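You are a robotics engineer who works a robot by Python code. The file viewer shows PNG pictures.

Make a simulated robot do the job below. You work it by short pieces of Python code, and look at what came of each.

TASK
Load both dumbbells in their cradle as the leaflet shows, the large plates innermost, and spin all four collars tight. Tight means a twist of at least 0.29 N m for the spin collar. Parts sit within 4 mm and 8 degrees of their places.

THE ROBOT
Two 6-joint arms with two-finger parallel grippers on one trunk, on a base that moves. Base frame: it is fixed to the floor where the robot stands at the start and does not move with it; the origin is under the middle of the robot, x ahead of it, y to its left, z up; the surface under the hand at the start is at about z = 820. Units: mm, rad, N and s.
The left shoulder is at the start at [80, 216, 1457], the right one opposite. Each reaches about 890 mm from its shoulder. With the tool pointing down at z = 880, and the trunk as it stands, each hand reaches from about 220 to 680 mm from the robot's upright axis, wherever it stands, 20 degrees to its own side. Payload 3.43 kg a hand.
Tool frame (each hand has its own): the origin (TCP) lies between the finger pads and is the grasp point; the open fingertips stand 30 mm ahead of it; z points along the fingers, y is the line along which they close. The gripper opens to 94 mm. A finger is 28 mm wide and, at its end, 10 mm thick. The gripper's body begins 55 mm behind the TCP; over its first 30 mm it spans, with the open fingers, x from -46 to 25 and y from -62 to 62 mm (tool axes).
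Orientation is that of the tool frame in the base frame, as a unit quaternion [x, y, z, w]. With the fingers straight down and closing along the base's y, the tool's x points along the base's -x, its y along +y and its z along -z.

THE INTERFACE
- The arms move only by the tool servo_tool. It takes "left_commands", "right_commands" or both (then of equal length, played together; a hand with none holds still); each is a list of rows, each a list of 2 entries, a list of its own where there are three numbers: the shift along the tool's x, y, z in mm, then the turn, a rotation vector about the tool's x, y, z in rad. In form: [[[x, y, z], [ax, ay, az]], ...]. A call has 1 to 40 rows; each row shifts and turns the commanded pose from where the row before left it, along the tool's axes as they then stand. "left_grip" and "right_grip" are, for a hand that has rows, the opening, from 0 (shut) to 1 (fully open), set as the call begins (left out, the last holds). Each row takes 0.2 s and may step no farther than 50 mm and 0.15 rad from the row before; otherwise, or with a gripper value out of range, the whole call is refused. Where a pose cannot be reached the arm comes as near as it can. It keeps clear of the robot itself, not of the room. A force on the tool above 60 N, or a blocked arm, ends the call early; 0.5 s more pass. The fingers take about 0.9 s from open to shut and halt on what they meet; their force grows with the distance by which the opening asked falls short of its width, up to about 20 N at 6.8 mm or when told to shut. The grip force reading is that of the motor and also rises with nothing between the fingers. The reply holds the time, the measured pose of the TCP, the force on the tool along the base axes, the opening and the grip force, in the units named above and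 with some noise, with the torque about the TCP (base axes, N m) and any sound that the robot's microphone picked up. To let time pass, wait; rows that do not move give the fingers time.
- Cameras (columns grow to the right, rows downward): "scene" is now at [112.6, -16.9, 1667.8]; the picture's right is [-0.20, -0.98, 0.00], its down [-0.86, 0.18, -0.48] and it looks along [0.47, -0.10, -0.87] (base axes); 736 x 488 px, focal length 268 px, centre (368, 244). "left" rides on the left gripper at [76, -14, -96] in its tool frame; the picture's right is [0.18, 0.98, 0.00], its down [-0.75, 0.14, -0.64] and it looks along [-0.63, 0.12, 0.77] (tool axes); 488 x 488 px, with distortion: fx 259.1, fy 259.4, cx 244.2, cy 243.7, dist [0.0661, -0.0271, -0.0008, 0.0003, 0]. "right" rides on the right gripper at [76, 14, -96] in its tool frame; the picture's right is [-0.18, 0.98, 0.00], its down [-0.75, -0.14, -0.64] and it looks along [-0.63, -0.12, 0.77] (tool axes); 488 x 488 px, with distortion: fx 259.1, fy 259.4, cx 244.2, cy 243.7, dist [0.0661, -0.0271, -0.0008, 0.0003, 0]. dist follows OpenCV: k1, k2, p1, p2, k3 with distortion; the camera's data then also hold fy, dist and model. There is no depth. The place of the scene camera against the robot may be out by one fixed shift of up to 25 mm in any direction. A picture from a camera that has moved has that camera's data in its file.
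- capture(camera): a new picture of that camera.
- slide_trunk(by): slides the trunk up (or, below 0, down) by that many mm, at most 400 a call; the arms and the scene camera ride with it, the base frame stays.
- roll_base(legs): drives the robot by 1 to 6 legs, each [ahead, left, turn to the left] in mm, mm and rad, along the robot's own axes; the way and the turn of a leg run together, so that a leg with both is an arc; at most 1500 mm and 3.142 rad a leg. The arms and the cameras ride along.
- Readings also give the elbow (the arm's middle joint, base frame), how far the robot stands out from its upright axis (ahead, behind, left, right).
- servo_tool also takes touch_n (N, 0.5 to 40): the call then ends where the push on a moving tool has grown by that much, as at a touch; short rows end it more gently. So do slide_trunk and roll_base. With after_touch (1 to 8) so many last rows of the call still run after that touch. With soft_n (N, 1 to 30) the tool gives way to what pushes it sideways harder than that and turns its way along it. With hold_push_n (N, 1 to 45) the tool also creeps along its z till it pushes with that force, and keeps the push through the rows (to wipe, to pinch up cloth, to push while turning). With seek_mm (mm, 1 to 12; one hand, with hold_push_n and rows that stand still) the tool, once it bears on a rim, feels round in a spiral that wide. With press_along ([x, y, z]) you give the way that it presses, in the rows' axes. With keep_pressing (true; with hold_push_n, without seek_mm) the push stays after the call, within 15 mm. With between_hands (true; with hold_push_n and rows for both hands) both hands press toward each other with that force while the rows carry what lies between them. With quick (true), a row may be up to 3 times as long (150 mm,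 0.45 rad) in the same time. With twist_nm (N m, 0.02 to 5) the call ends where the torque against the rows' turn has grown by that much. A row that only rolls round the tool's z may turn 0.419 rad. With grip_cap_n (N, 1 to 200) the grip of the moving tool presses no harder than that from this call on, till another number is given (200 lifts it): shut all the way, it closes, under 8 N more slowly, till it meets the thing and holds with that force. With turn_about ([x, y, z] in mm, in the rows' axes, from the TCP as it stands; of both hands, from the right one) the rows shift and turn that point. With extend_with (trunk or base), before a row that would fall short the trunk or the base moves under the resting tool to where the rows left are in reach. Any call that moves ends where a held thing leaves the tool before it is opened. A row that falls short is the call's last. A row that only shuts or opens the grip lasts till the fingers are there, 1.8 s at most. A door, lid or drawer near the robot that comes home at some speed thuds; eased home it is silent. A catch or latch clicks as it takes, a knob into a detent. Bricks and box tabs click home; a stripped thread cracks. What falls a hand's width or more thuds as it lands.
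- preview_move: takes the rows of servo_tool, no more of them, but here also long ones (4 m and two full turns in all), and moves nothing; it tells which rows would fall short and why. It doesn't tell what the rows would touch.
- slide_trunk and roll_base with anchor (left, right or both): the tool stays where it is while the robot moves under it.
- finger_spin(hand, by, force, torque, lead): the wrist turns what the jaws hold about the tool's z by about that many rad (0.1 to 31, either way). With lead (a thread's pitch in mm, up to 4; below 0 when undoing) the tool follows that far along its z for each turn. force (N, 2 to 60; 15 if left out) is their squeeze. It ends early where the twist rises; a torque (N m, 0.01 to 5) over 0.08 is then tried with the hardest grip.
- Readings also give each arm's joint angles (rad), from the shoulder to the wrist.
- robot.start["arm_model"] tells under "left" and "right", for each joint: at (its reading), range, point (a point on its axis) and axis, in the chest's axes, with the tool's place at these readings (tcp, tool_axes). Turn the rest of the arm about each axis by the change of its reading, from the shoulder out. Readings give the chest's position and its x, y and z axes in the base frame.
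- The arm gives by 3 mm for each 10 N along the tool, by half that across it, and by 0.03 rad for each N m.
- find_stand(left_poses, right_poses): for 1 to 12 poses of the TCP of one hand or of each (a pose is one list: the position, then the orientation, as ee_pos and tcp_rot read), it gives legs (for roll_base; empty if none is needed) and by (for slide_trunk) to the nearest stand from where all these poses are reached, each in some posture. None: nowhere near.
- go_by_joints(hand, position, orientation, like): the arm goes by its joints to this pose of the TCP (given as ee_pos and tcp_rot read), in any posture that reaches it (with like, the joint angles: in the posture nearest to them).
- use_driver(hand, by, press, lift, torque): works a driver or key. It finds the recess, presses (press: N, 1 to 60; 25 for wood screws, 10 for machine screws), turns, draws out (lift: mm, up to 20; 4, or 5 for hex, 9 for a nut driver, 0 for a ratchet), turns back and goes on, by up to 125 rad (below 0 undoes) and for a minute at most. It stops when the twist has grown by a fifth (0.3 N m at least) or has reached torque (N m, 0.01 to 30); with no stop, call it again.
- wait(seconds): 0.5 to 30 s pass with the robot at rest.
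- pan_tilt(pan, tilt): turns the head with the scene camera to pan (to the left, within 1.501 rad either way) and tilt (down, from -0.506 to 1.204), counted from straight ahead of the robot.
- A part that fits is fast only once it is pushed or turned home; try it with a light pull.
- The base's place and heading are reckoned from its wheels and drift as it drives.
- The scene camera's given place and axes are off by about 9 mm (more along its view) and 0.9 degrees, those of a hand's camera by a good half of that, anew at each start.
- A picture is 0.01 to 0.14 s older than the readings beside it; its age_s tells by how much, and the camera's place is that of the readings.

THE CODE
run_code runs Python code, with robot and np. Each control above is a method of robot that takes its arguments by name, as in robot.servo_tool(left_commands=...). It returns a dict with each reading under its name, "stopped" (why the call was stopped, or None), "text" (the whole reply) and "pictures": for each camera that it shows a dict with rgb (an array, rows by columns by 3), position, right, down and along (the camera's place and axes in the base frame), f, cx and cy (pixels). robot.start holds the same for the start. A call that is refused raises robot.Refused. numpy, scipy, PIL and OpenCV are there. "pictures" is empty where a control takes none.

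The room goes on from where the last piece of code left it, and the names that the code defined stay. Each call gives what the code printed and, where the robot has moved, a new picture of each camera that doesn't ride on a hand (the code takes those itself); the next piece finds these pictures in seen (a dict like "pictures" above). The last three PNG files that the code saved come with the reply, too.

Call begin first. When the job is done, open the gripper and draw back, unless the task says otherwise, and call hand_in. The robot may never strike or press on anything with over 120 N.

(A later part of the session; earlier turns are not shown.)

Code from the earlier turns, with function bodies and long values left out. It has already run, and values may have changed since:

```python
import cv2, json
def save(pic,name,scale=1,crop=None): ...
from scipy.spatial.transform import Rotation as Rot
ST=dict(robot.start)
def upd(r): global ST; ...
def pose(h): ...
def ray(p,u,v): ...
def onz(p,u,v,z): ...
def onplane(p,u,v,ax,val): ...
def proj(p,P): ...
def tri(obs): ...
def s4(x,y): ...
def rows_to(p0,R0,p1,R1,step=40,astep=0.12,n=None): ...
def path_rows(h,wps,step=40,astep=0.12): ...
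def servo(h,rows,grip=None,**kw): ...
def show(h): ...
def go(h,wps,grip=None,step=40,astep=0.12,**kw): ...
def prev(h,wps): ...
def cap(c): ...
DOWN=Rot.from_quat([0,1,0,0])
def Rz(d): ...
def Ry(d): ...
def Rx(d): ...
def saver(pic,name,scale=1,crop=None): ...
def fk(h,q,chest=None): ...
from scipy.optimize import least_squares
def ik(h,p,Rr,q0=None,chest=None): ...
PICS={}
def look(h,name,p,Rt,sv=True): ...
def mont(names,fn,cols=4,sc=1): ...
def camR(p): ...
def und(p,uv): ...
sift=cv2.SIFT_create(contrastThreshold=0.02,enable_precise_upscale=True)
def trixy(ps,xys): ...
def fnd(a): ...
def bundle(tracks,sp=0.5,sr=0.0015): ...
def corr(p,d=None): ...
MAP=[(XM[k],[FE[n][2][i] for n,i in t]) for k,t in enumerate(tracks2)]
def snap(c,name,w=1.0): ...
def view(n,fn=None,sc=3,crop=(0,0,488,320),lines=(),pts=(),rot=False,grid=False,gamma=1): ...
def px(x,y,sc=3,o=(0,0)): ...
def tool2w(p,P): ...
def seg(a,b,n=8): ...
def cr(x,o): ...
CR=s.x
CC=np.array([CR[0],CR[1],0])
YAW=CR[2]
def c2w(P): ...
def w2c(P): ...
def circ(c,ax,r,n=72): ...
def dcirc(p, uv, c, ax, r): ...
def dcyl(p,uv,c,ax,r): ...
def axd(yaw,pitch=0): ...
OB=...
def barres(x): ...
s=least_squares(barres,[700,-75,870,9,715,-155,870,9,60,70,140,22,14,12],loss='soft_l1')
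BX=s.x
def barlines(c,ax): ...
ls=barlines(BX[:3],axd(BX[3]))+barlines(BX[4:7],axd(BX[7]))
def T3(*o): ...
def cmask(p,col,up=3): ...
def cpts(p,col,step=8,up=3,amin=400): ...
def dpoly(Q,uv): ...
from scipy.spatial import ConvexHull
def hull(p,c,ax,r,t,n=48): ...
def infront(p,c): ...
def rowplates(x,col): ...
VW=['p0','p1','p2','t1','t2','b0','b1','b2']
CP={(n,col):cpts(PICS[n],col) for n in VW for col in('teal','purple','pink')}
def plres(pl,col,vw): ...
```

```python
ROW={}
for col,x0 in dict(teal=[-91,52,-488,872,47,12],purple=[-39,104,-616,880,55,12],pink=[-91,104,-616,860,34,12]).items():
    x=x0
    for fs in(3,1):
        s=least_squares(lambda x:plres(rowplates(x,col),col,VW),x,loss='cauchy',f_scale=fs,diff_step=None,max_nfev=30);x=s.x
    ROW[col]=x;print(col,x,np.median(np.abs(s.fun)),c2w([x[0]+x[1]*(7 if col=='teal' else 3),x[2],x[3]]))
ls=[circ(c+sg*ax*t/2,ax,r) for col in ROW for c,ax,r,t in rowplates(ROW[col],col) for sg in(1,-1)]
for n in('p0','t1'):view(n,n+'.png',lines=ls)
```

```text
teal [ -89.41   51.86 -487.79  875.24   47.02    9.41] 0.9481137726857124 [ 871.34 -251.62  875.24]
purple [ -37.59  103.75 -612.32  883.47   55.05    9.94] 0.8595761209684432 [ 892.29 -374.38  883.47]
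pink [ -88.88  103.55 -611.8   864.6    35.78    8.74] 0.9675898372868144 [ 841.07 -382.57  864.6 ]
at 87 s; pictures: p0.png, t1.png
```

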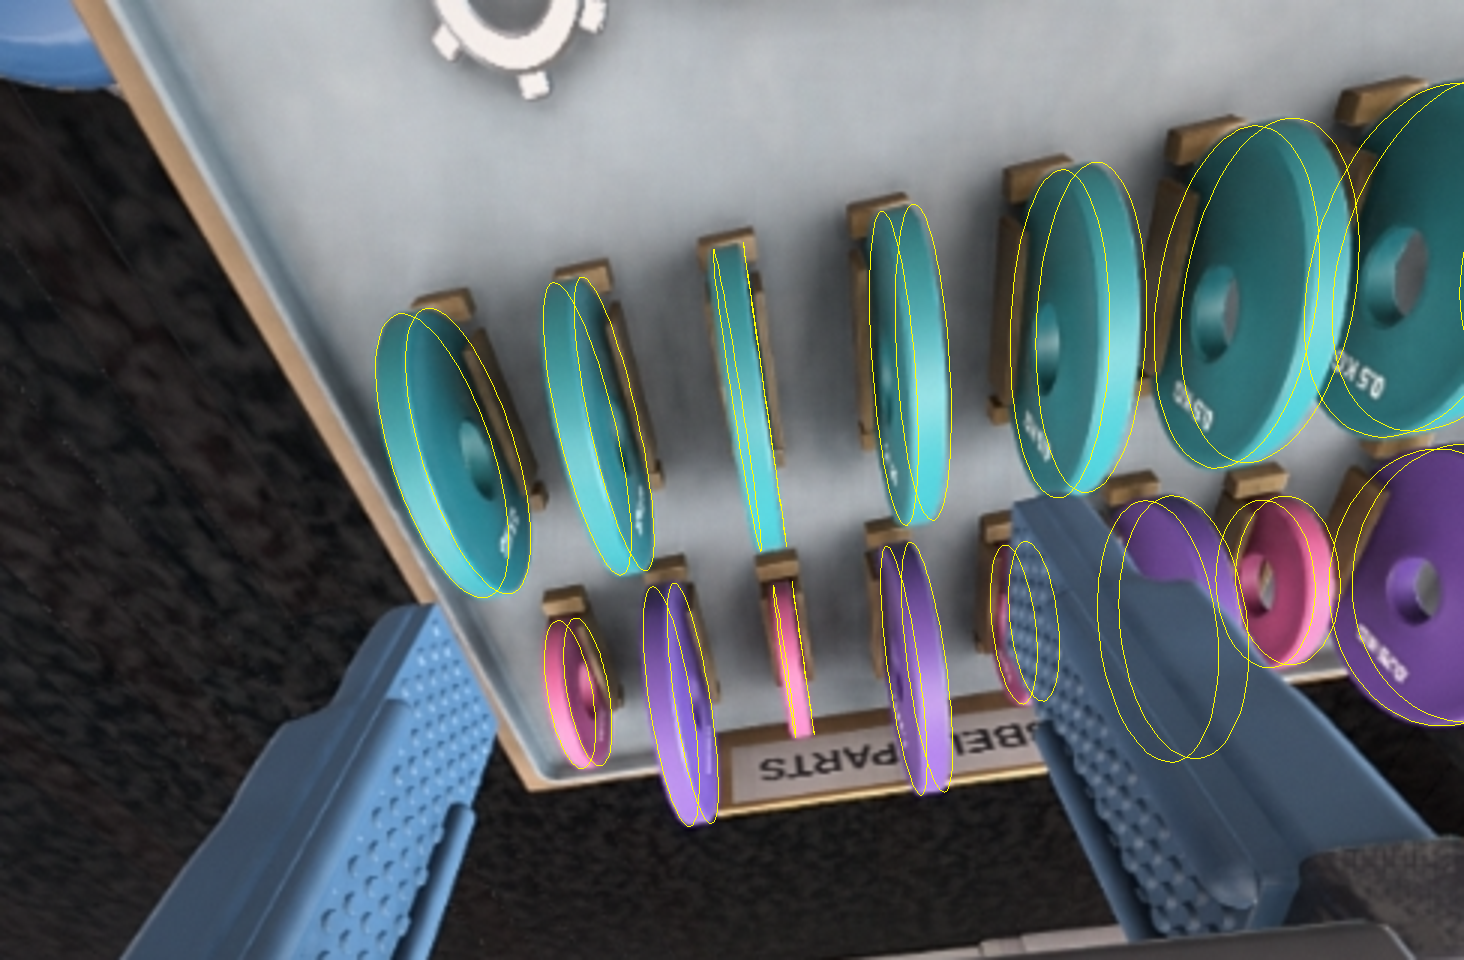

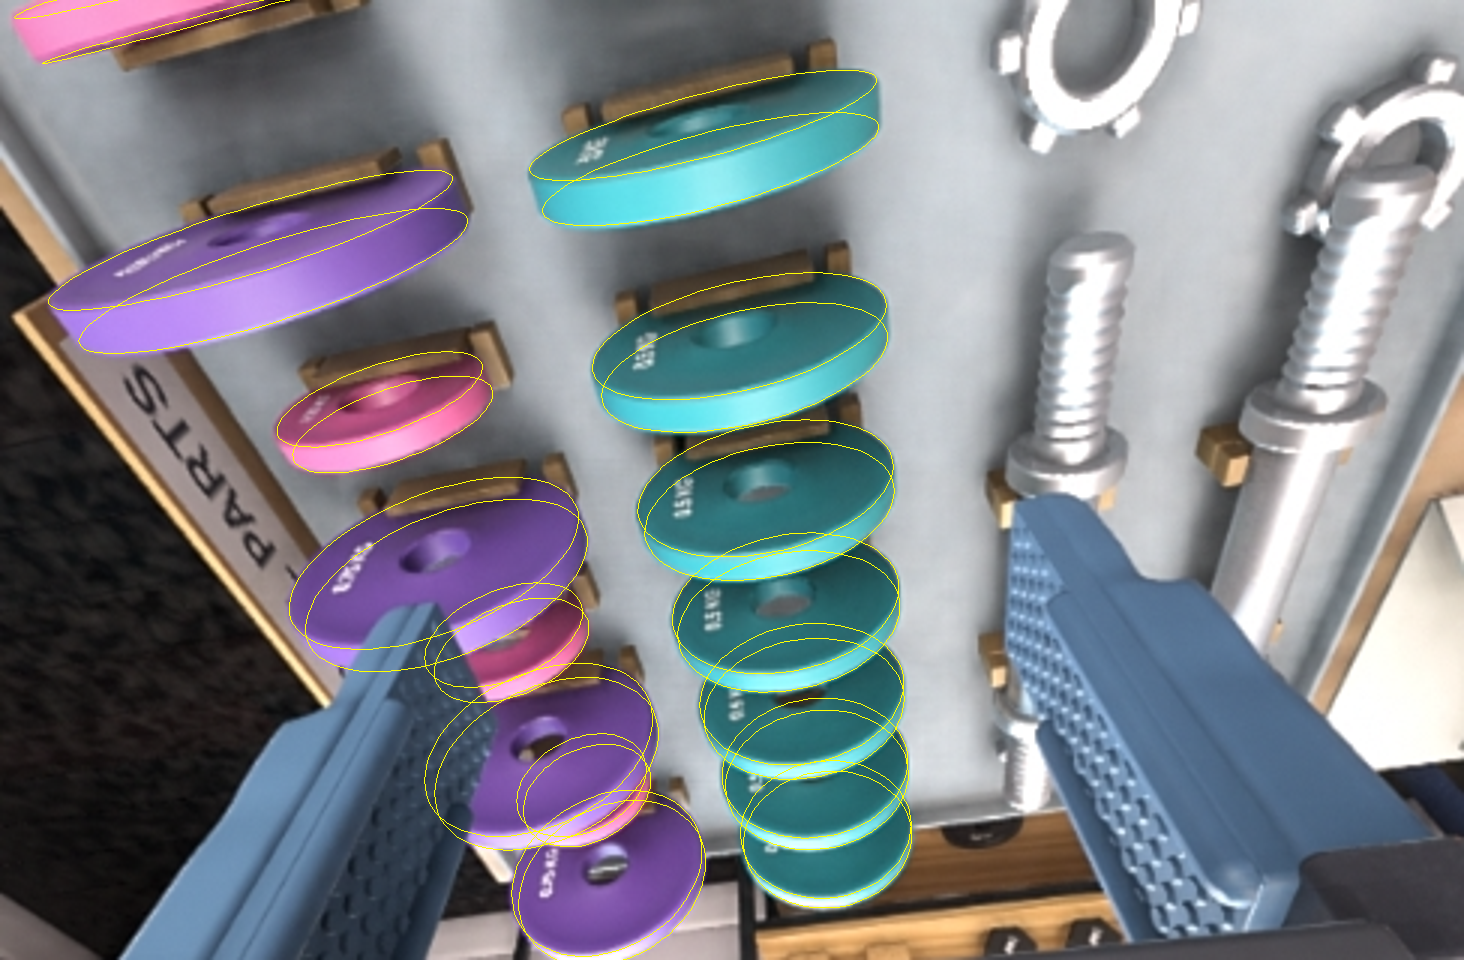

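```python
print('robot in cradle frame',w2c([3,-2,0]))
print('table edge',[w2c(onz(PICS[n],*px(a,b),828)) for n,a,b in[('p2',104,50),('p2',380,0),('j2',18,0),('j2',215,820),('p0',530,790),('p0',75,0)]])
S1=seen['scene']
print('cabinet',onz(S1,128,360,0),onz(S1,135,290,0),'bin',onz(S1,115,262,0))
print('base',[onz(PICS['j2'],*px(75,262),z) for z in(200,300,400)],[onz(PICS['p0'],*px(60,88),z) for z in(200,300,400)])
for k,ps in dict(far=[[892,-374,935]],).items():
    q=(Rz(YAW-90)*DOWN).as_quat()
    print(robot.find_stand(right_poses=[list(map(float,p))+list(map(float,q)) for p in ps+[c2w([70,155,955]).tolist(),c2w([-70,-155,955]).tolist(),c2w([-89,-488,925]).tolist()]]))
# reach envelope for tool down
env=[]
for q1 in np.arange(-0.6,1.7,0.02):
    for q3 in np.arange(0.15,2.56,0.02):
        if abs(q1+q3)<1.97:
            p,_,pts=fk('right',[0,q1,0,q3,0,-(q1+q3),0]);env.append([p[0]-pts[1][0],p[2]-pts[1][2]])
env=np.array(env)
for dz in range(-700,-100,50):
    e=env[np.abs(env[:,1]-dz)<5];print(dz,e[:,0].min().round(),e[:,0].max().round()) if len(e) else None
```

```text
robot in cradle frame [-540.51  -95.96    0.  ]
table edge [array([-163.57, -716.73,  828.  ]), array([-159.27, -634.55,  828.  ]), array([-158.29,   -1.76,  828.  ]), array([-159.36, -339.04,  828.  ]), array([-158.52, -713.91,  828.  ]), array([-158.62, -358.96,  828.  ])]
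cabinet [ 559.55 1332.6     0.  ] [1008.56 1383.17    0.  ] bin [1255.21 1564.31    0.  ]
base [array([ 105.91, -304.24,  200.  ]), array([ 148.4, -240. ,  300. ]), array([ 190.89, -175.76,  400.  ])] [array([  24.01, -290.47,  200.  ]), array([  85.15, -278.76,  300.  ]), array([ 146.29, -267.04,  400.  ])]
{'stopped': None, 'text': 'legs: None\nby: None', 'legs': None, 'by': None, 'pictures': {}}
-700 90.0 476.0
-650 118.0 522.0
-600 137.0 560.0
-550 145.0 593.0
-500 144.0 618.0
-450 136.0 640.0
-400 538.0 657.0
-350 590.0 669.0
-300 627.0 678.0
-250 648.0 683.0
-200 663.0 684.0
-150 672.0 682.0
at 87 s; pictures: scene
```

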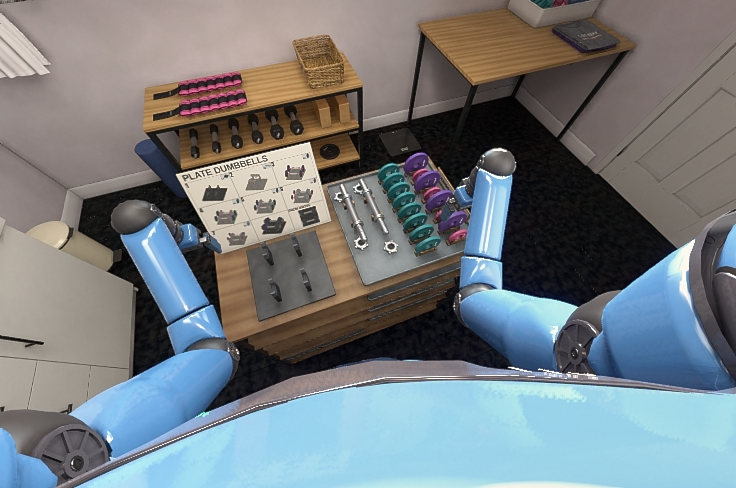

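```python
look('right','f0',c2w([-150,-400,1040]),Rz(YAW+90)*DOWN,False)
ls=[seg(c2w([-159,-700,z]),c2w([-159,200,z]),30) for z in(828,)]+[seg(c2w([-159,-400,z]),c2w([-159,200,z]),30) for z in(300,)]+[circ([3,-2,300],[0,0,1],305)]
view('f0','f0.png',lines=ls)
```

```text
right p [ 438.4 -236.8 1038.3] x [ 0.17 -0.99  0.  ] z [ 0. -0. -1.] F [-0.3, -0.1, 0.3] M [0.01, -0.02, 0.0] gap 94.0 gf 0.0 q [ 0.06  0.05  0.    1.96 -0.   -2.01 -1.8 ] t 91.3
at 91 s; pictures: scene, f0.png
```

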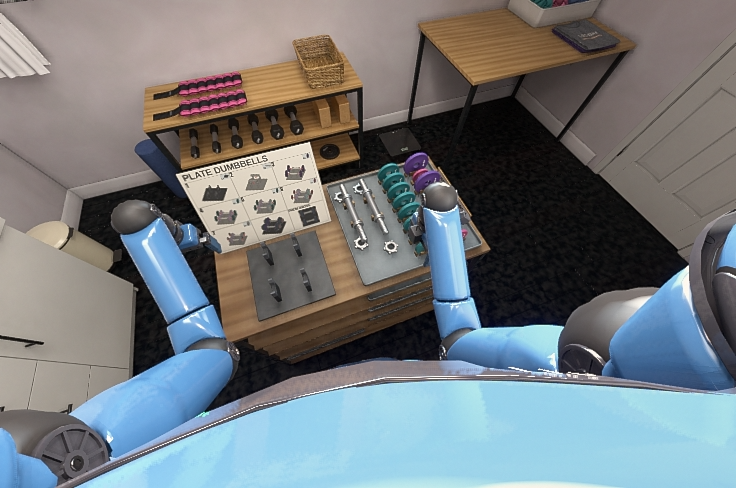

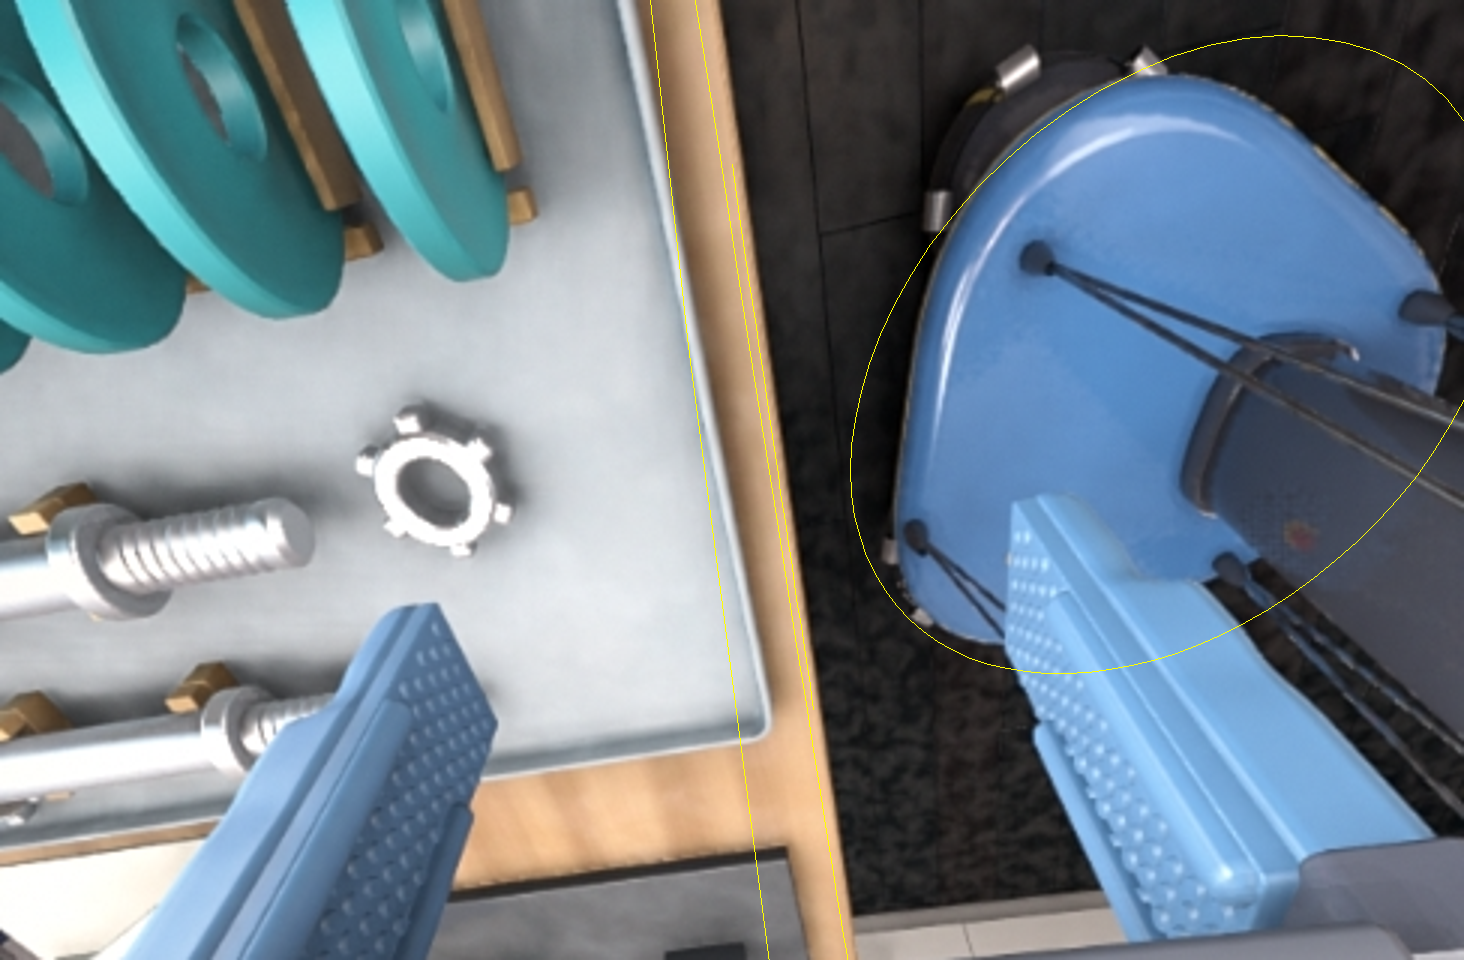

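```python
look('right','f1',c2w([-260,-450,1030]),Rz(YAW+90)*DOWN,False)
ls=[seg(c2w([-159,-500,z]),c2w([-159,200,z]),30) for z in(828,0)]+[circ([3,-2,80],[0,0,1],335)]
view('f1','f1.png',lines=ls,gamma=0.6)
```

```text
right p [ 340.1 -303.5 1029.7] x [ 0.17 -0.99  0.  ] z [-0. -0. -1.] F [0.3, -0.4, 0.9] M [-0.01, 0.01, -0.02] gap 94.0 gf 0.0 q [ 0.33 -0.19  0.    2.18 -0.   -2.   -2.06] t 93.5
at 94 s; pictures: scene, f1.png
```

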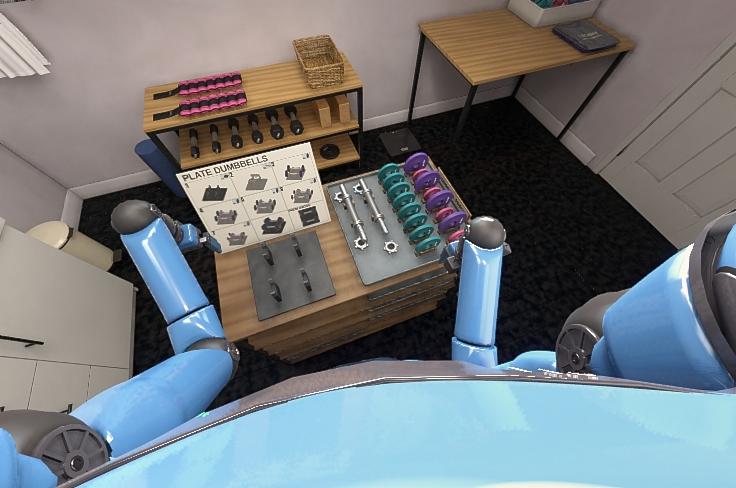

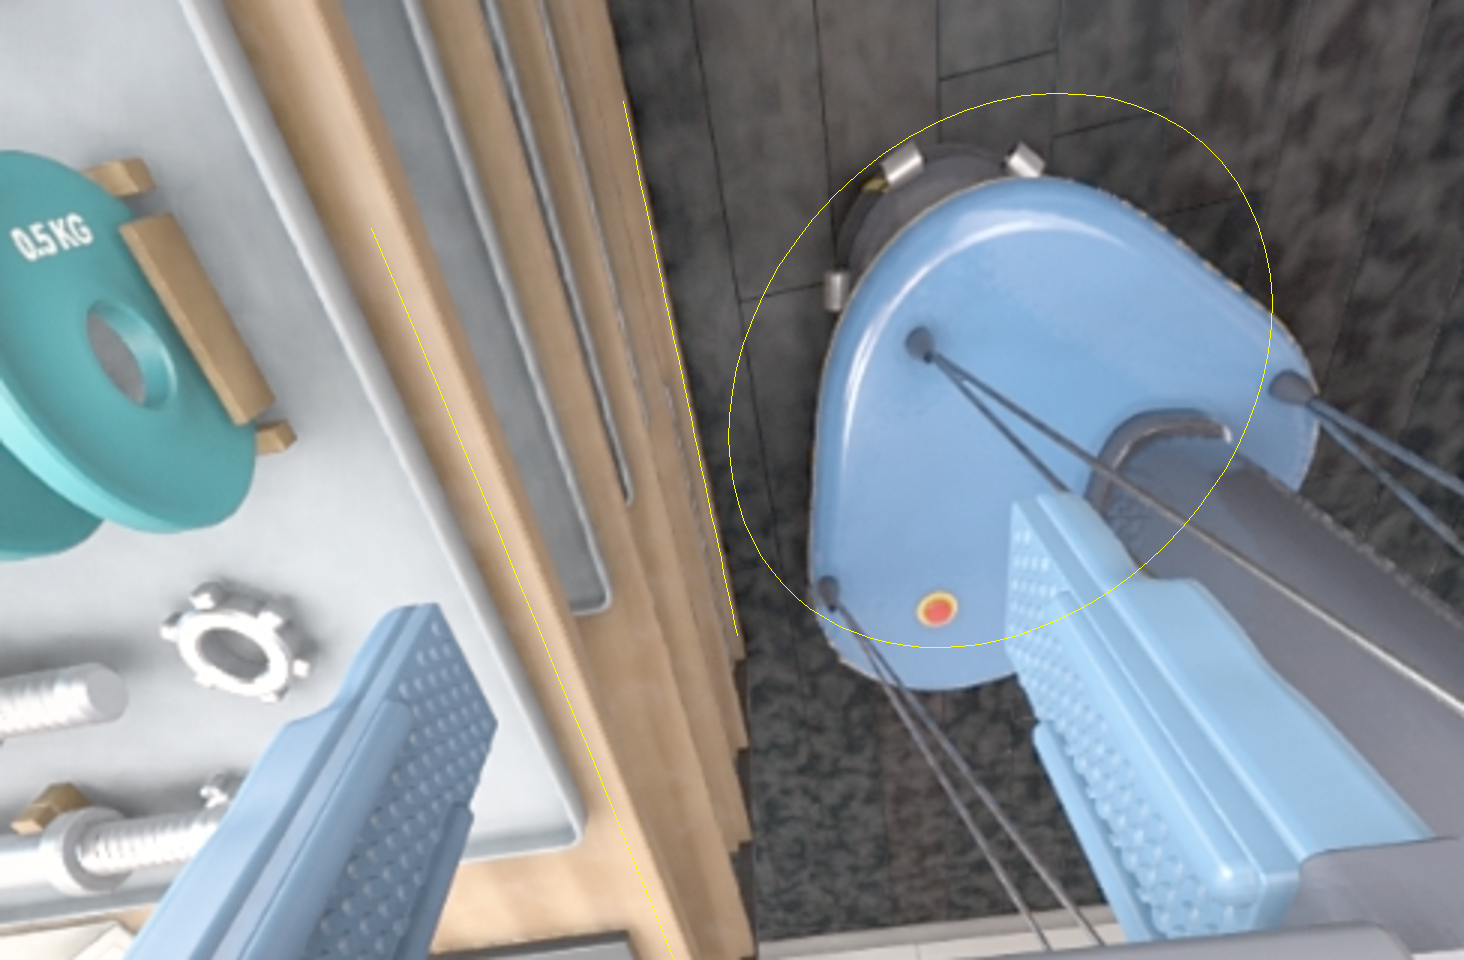

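```python
r=upd(robot.roll_base(legs=[[0,0,1.041]]));print(r['stopped'],ST['robot x, y, heading'],ST['stands out'])
b=ST['robot x, y, heading'];d=Rot.from_euler('z',-b[2]).apply(c2w([-535,-250,0])-[b[0],b[1],0]);print(d)
r=upd(robot.roll_base(legs=[[float(d[0]),float(d[1]),0]]));print(r['text'])
show('right')
view(snap('right','f2'),'f2.png',lines=[seg(c2w([-159,-400,828]),c2w([-159,200,828]),30)],gamma=0.7)
```

```text
None [1.0, -0.3, 1.07] [556.0, 404.0, 443.0, 408.0]
[-117.91 -102.48    0.  ]
time_s: 98.5
left_ee_pos: [-52.2, 487.1, 1057.7]
left_tcp_rot: [-0.571, 0.816, 0.046, 0.071]
left_force: [-0.6, 0.7, -0.4]
left_moment: [-0.03, -0.03, -0.02]
left_finger_gap: 94.1
left_grip_force: 0.1
left_joint angles: [0.377, 0.265, 0.0, 1.744, 0.044, -1.841, -0.209]
left_elbow: [-104.1, 147.6, 1162.0]
right_ee_pos: [458.6, 0.2, 1030.7]
right_tcp_rot: [0.986, -0.167, 0.001, 0.002]
right_force: [-1.0, 1.1, 0.0]
right_moment: [-0.02, -0.03, 0.01]
right_finger_gap: 94.0
right_grip_force: 0.1
right_joint angles: [0.326, -0.187, 0.0, 2.185, -0.002, -1.995, -2.065]
right_elbow: [234.4, -209.2, 1137.5]
trunk travel left (down, up): [-832.0, 8.0]
robot x, y, heading: [31.0, -154.0, 1.069]
stands out: [558.0, 352.0, 446.0, 406.0]
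chest position: [29.1, -149.5, 1499.4]
chest axes: [[0.4829, 0.8756, -0.0027], [-0.8756, 0.4829, -0.0021], [-0.0006, 0.0034, 1.0]]
head pan, tilt: [-0.201, 1.065]
right p [ 458.6    0.2 1030.7] x [ 0.94 -0.33  0.  ] z [ 0. -0. -1.] F [-1.0, 1.1, 0.0] M [-0.02, -0.03, 0.01] gap 94.0 gf 0.1 q [ 0.33 -0.19  0.    2.19 -0.   -2.   -2.06] t 98.5
at 100 s; pictures: scene, f2.png
```

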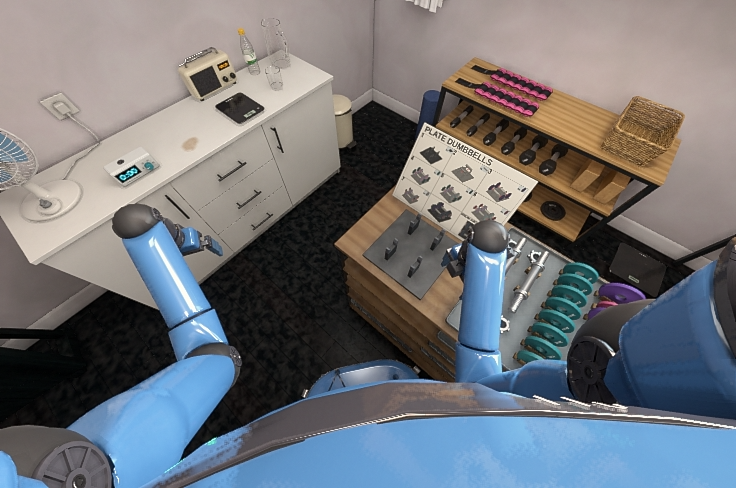

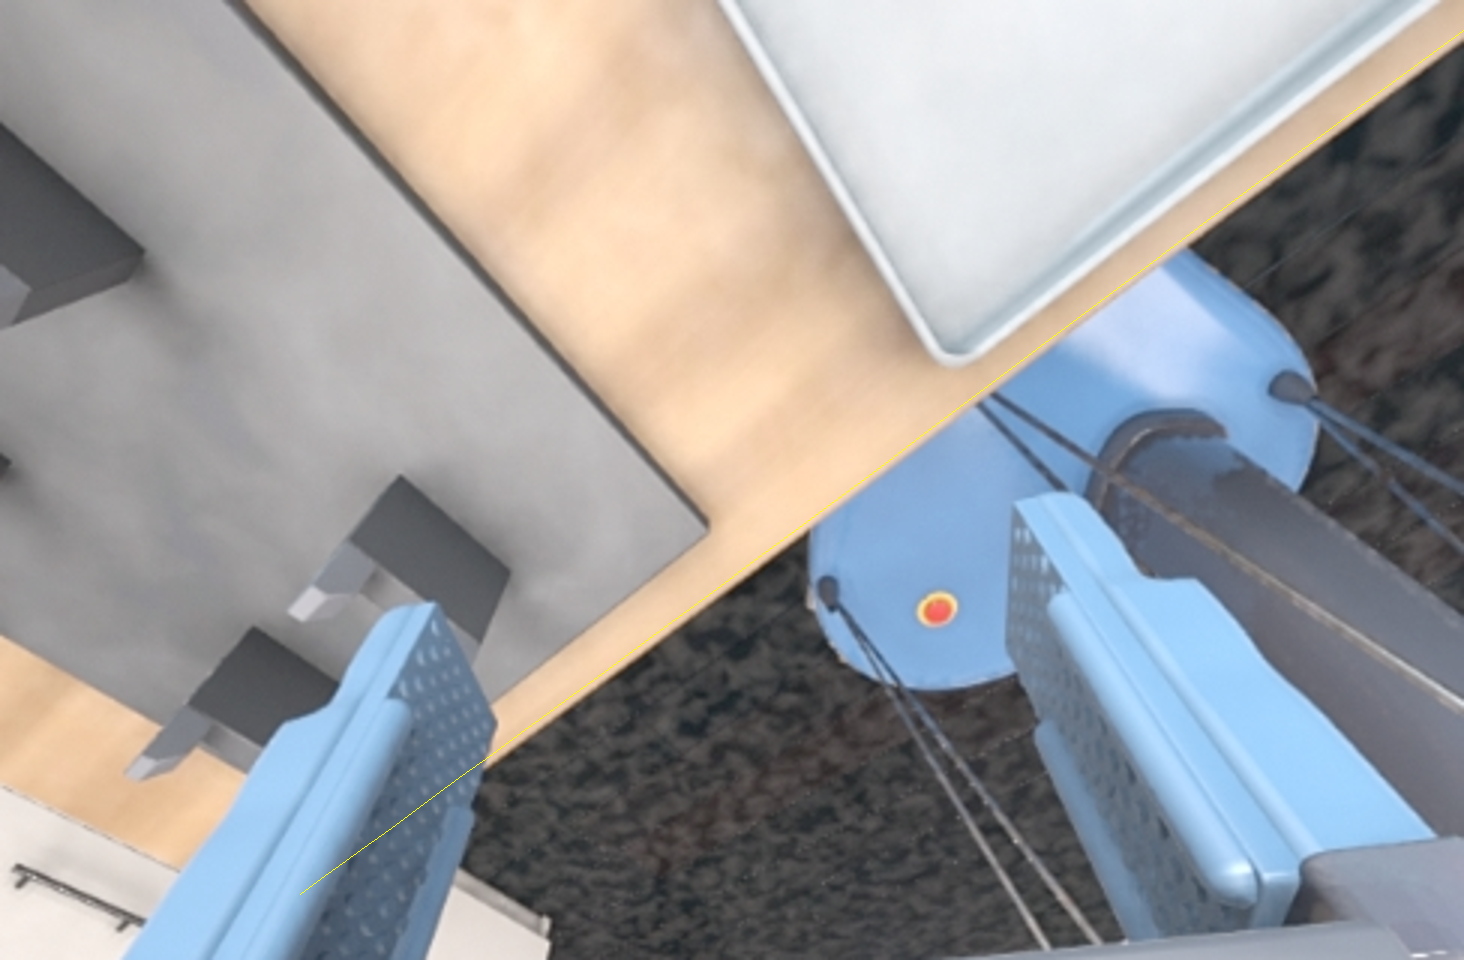

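```python
MAPC=np.array([w2c(m[0]) for m in MAP]);MAPD=np.vstack([np.array(m[1]) for m in MAP]);MAPI=np.concatenate([[k]*len(m[1]) for k,m in enumerate(MAP)])
BARC=[w2c(BX[:3]),w2c(BX[4:7])]
def feats(p):
    g=cv2.cvtColor(p['rgb'].astype(np.uint8),cv2.COLOR_RGB2GRAY);m=np.full(g.shape,255,np.uint8);m[285:]=0
    k,d=sift.detectAndCompute(g,m);return np.array([x.pt for x in k]),np.sqrt(d/d.sum(1,keepdims=True))
def reloc(ns,apply=True,gate=25):
    global CC,YAW
    ob=[]
    for n in ns:
        p=PICS[n];uv,d=feats(p);D=np.sqrt(np.maximum(2-2*d@MAPD.T,0));j=D.argmin(1)
        Q=proj(p,c2w(MAPC));ok=(D.min(1)<0.35)&(np.linalg.norm(Q[MAPI[j]]-uv,axis=1)<gate)
        ob.append((p,uv[ok],MAPC[MAPI[j[ok]]]))
    def f(x): return np.concatenate([(proj(p,x[:3]+Rz(x[3]).apply(X))-uv).ravel() for p,uv,X in ob])
    x=np.r_[CC,YAW]
    for fs in(5,0.7): s=least_squares(f,x,loss='cauchy',f_scale=fs);x=s.x
    print('reloc',[len(o[1]) for o in ob],'shift',x-np.r_[CC,YAW],'med',np.median(np.abs(s.fun)))
    if apply: CC=np.array([x[0],x[1],0]);YAW=x[3]
def TD(a=0): return Rz(YAW+a)*DOWN
def CRo(Rr): return Rz(YAW)*Rr
look('right','r0',c2w([0,-60,1020]),CRo(Ry(-12)*DOWN),False)
look('right','r1',c2w([40,60,1010]),CRo(Rz(-20)*Ry(-12)*DOWN),False)
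look('right','r2',c2w([70,-90,1010]),CRo(Rz(45)*Ry(-10)*DOWN),False)
for n in('r0','r1','r2'):reloc([n],False)
reloc(['r0','r1','r2'])
def cradlelines():
    ls=[]
    for su in(1,-1):
        for sv in(1,-1):
            for l in range(3): ls.append(np.array([cr(np.r_[CC[:2],YAW,CR[3:]],(su,a,sv,b,l)) for a,b in((1,1),(1,-1),(-1,-1),(-1,1),(1,1))]))
    return ls
for n in('r0','r2'):view(n,n+'.png',lines=cradlelines(),gamma=0.7)
```

```text
right p [ 530.   125.1 1017.9] x [-0.96 -0.17 -0.21] z [ 0.21  0.04 -0.98] F [-0.2, 0.2, -0.7] M [0.01, -0.01, 0.0] gap 94.0 gf 0.0 q [ 0.14  0.1   0.    1.83 -0.14 -1.77  0.71] t 105.4
right p [ 551.3  250.3 1011.1] x [-0.96  0.17 -0.2 ] z [ 0.2  -0.04 -0.98] F [1.1, -0.3, -0.1] M [-0.01, -0.01, 0.02] gap 94.0 gf 0.1 q [ 0.01  0.46  0.    1.29 -0.2  -1.68  1.21] t 107.7
right p [ 601.4  105.8 1010.4] x [-0.57 -0.8  -0.18] z [ 0.11  0.14 -0.98] F [-0.1, -0.8, 0.3] M [0.02, -0.02, -0.01] gap 94.0 gf 0.1 q [ 0.38  0.18  0.    1.7   0.04 -1.7  -0.26] t 111.6
reloc [72] shift [-2.74  2.27 -0.64  0.14] med 0.17441866657793526
reloc [76] shift [-0.99 -0.37  0.61  0.13] med 0.19270459102963855
reloc [59] shift [-2.27  1.86 -0.64  0.24] med 0.2146401985265669
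reloc [72, 76, 59] shift [-3.07  1.25  0.47  0.16] med 0.6427209794445332
at 112 s; pictures: scene, r0.png, r2.png
```

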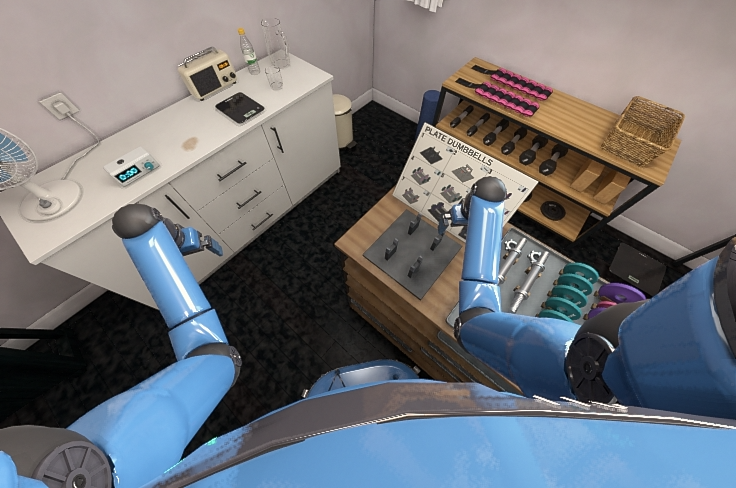

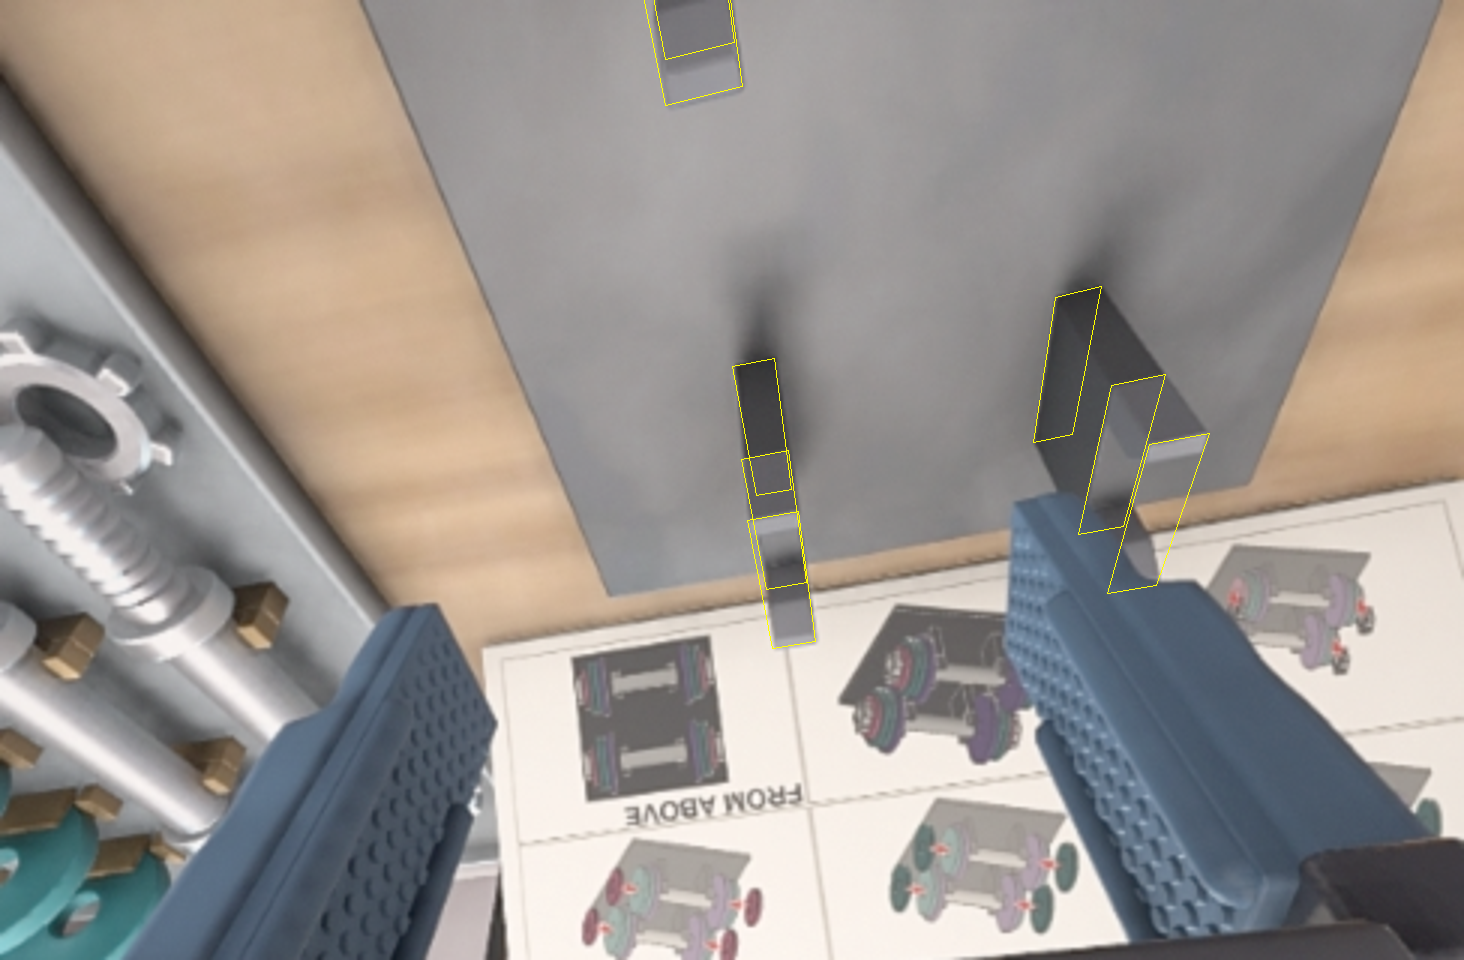

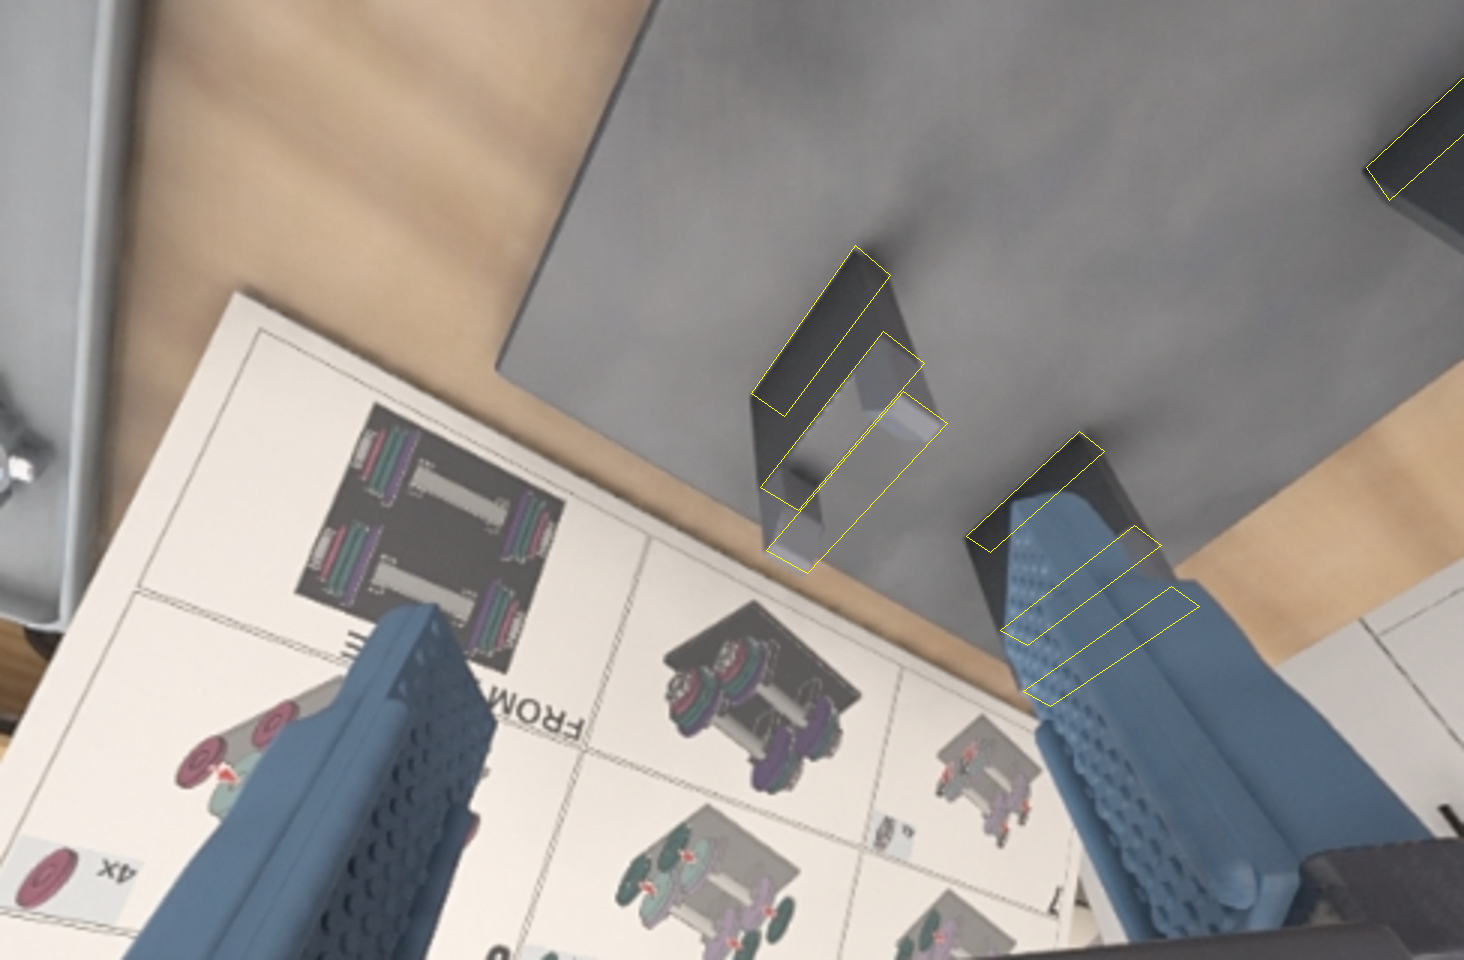

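```python
def settle(t=0.8): return upd(robot.wait(seconds=t))
def refine(h,p,Rr,tol=0.5,n=3,grip=None):
    for i in range(n):
        settle()
        p0,R0=pose(h);e=np.linalg.norm(p0-p);ea=(R0.inv()*Rr).magnitude()
        if e<tol and ea<0.005:return
        assert e<15,('far off',p0,p)
        servo(h,rows_to(p0,R0,p,Rr),grip)
    settle()
def goto(h,wps,grip=None,fine=True,step=30,astep=0.12,**kw):
    t=prev(h,wps)
    assert 'every row' in t,t
    r=go(h,wps,grip,step,astep,**kw)
    if r['stopped']: return r
    if fine: refine(h,np.array(wps[-1][0],float),wps[-1][1])
    return r
def showc(h):
    p,Rr=pose(h);M=(Rz(-YAW)*Rr).as_matrix()
    print(h,'c',w2c(p),'x',M[:,0].round(3),'z',M[:,2].round(3),'F',Rz(-YAW).apply(ST[h+'_force']).round(1),'M',Rz(-YAW).apply(ST[h+'_moment']).round(2),'gap',ST[h+'_finger_gap'],'gf',ST[h+'_grip_force'],'q',np.array(ST[h+'_joint angles']),'trunk',ST['chest position'][2])
b=BARC[0]
goto('right',[(c2w([b[0]-20,b[1],1010]),CRo(Ry(-5)*DOWN)),(c2w([b[0],b[1],915]),TD(0))],grip=50/94)
showc('right')
snap('right','a0',0)
view('a0','a0.png',lines=barlines(c2w(b),axd(YAW)))
```

```text
right c [ 151.47 -287.64  915.3 ] x [-1. -0. -0.] z [ 0. -0. -1.] F [ 0.3 -0.1 -0.2] M [0.02 0.01 0.04] gap 50.1 gf 0.0 q [ 0.82  0.34  0.    1.19  0.   -1.52  0.07] trunk 1500.9
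at 118 s; pictures: scene, a0.png
```

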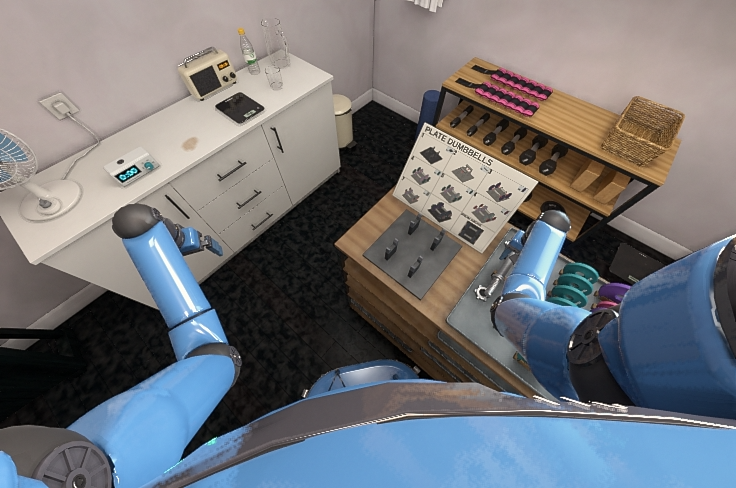

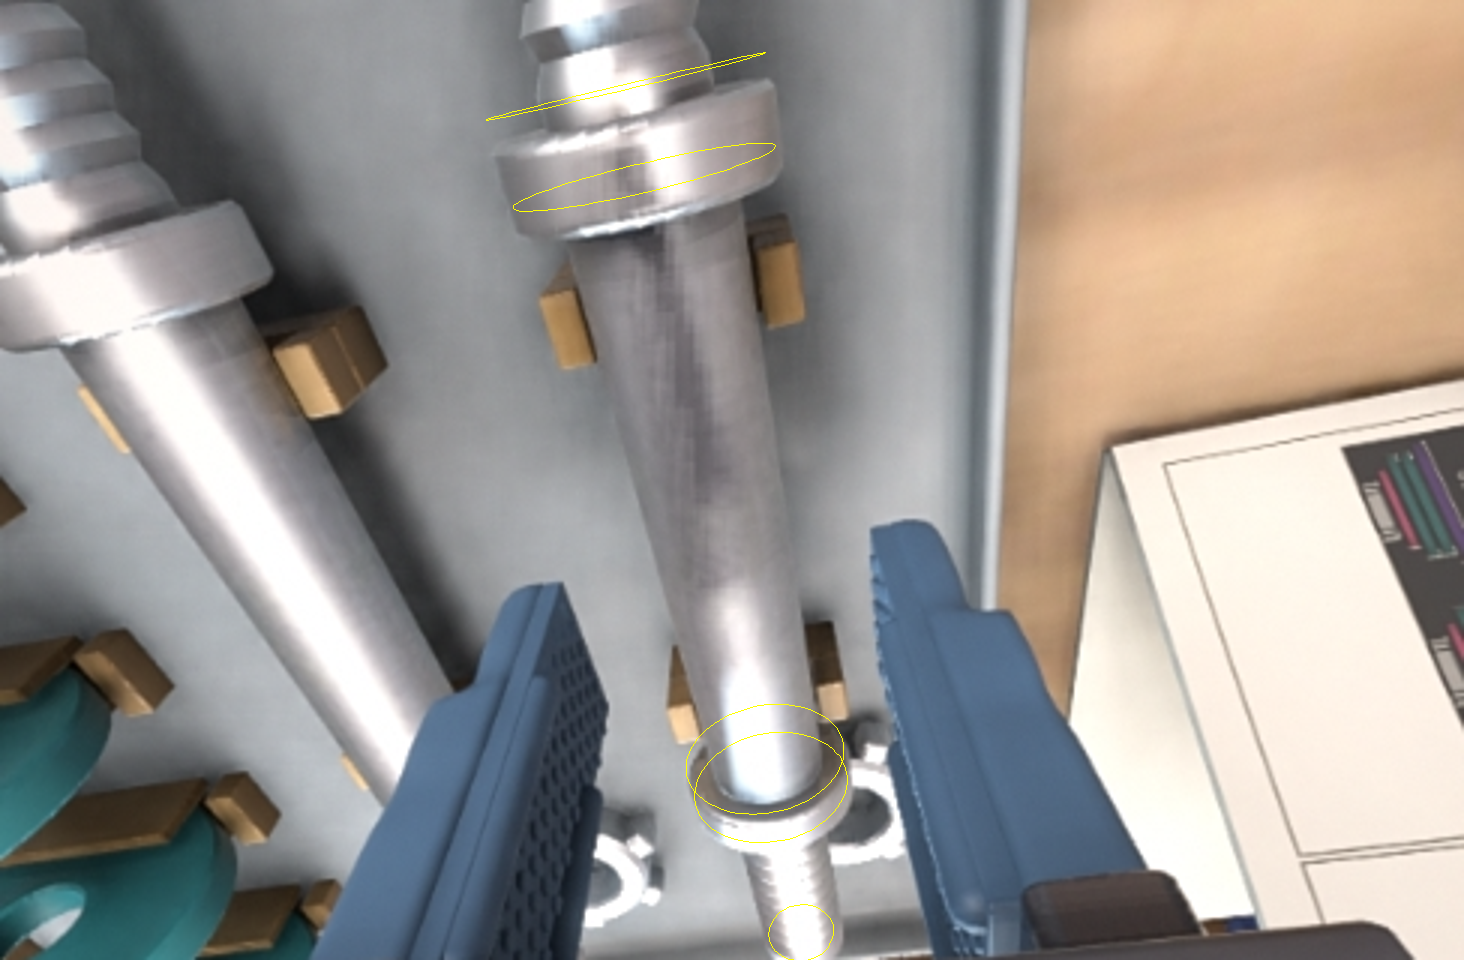

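```python
def fitbar(obs,c0,yaw0,pitch=False,wz=1.0):
    fi,fo,hl,rf,rg,rt=60,70,137,20,13.8,12.4
    def f(x):
        c=x[:3];ax=axd(x[3],x[4]);out=[]
        for n,k,pts in obs:
            uv=np.array([px(*q) for q in pts])
            if k in 'gt': out+= [dcyl(PICS[n],q,c,ax,rg if k=='g' else rt) for q in uv]
            else:
                s={'n':-1,'f':1}[k[0]]*{'i':fi,'o':fo,'e':hl}[k[1]]
                out+=list(dcirc(PICS[n],uv,c+ax*s,ax,rf if k[1]!='e' else rt-2))
        return np.r_[out,(c[2]-c0[2])*wz*0.5,(x[3]-yaw0)*0.5,x[4]*(0.3 if pitch else 10)]
    s=least_squares(f,np.r_[c0,yaw0,0],loss='soft_l1');print('fit',w2c(s.x[:3]),s.x[3]-YAW,s.x[4],s.fun.round(1));return s.x
x=fitbar([('a0','no',[(494,152),(630,118),(770,80)]),('a0','ni',[(520,234),(650,226),(780,174)]),('a0','fi',[(770,821)]),('a0','fo',[(775,850),(699,800),(852,785)]),('a0','g',[(570,252),(742,205),(715,770),(815,750)])],c2w(b)+[3,0,0],YAW)
view('a0','a0.png',lines=barlines(x[:3],axd(x[3])))
```

```text
fit [ 154.32 -287.13  856.49] 0.221177183562979 -0.014523732316713667 [-1.   1.6 -2.  -0.9 -0.9 -0.6  0.6  0.1 -0.3 -0.7 -0.1  0.3 -0.6 -2.1  0.3  0.1 -0.1]
at 118 s; pictures: a0.png
```

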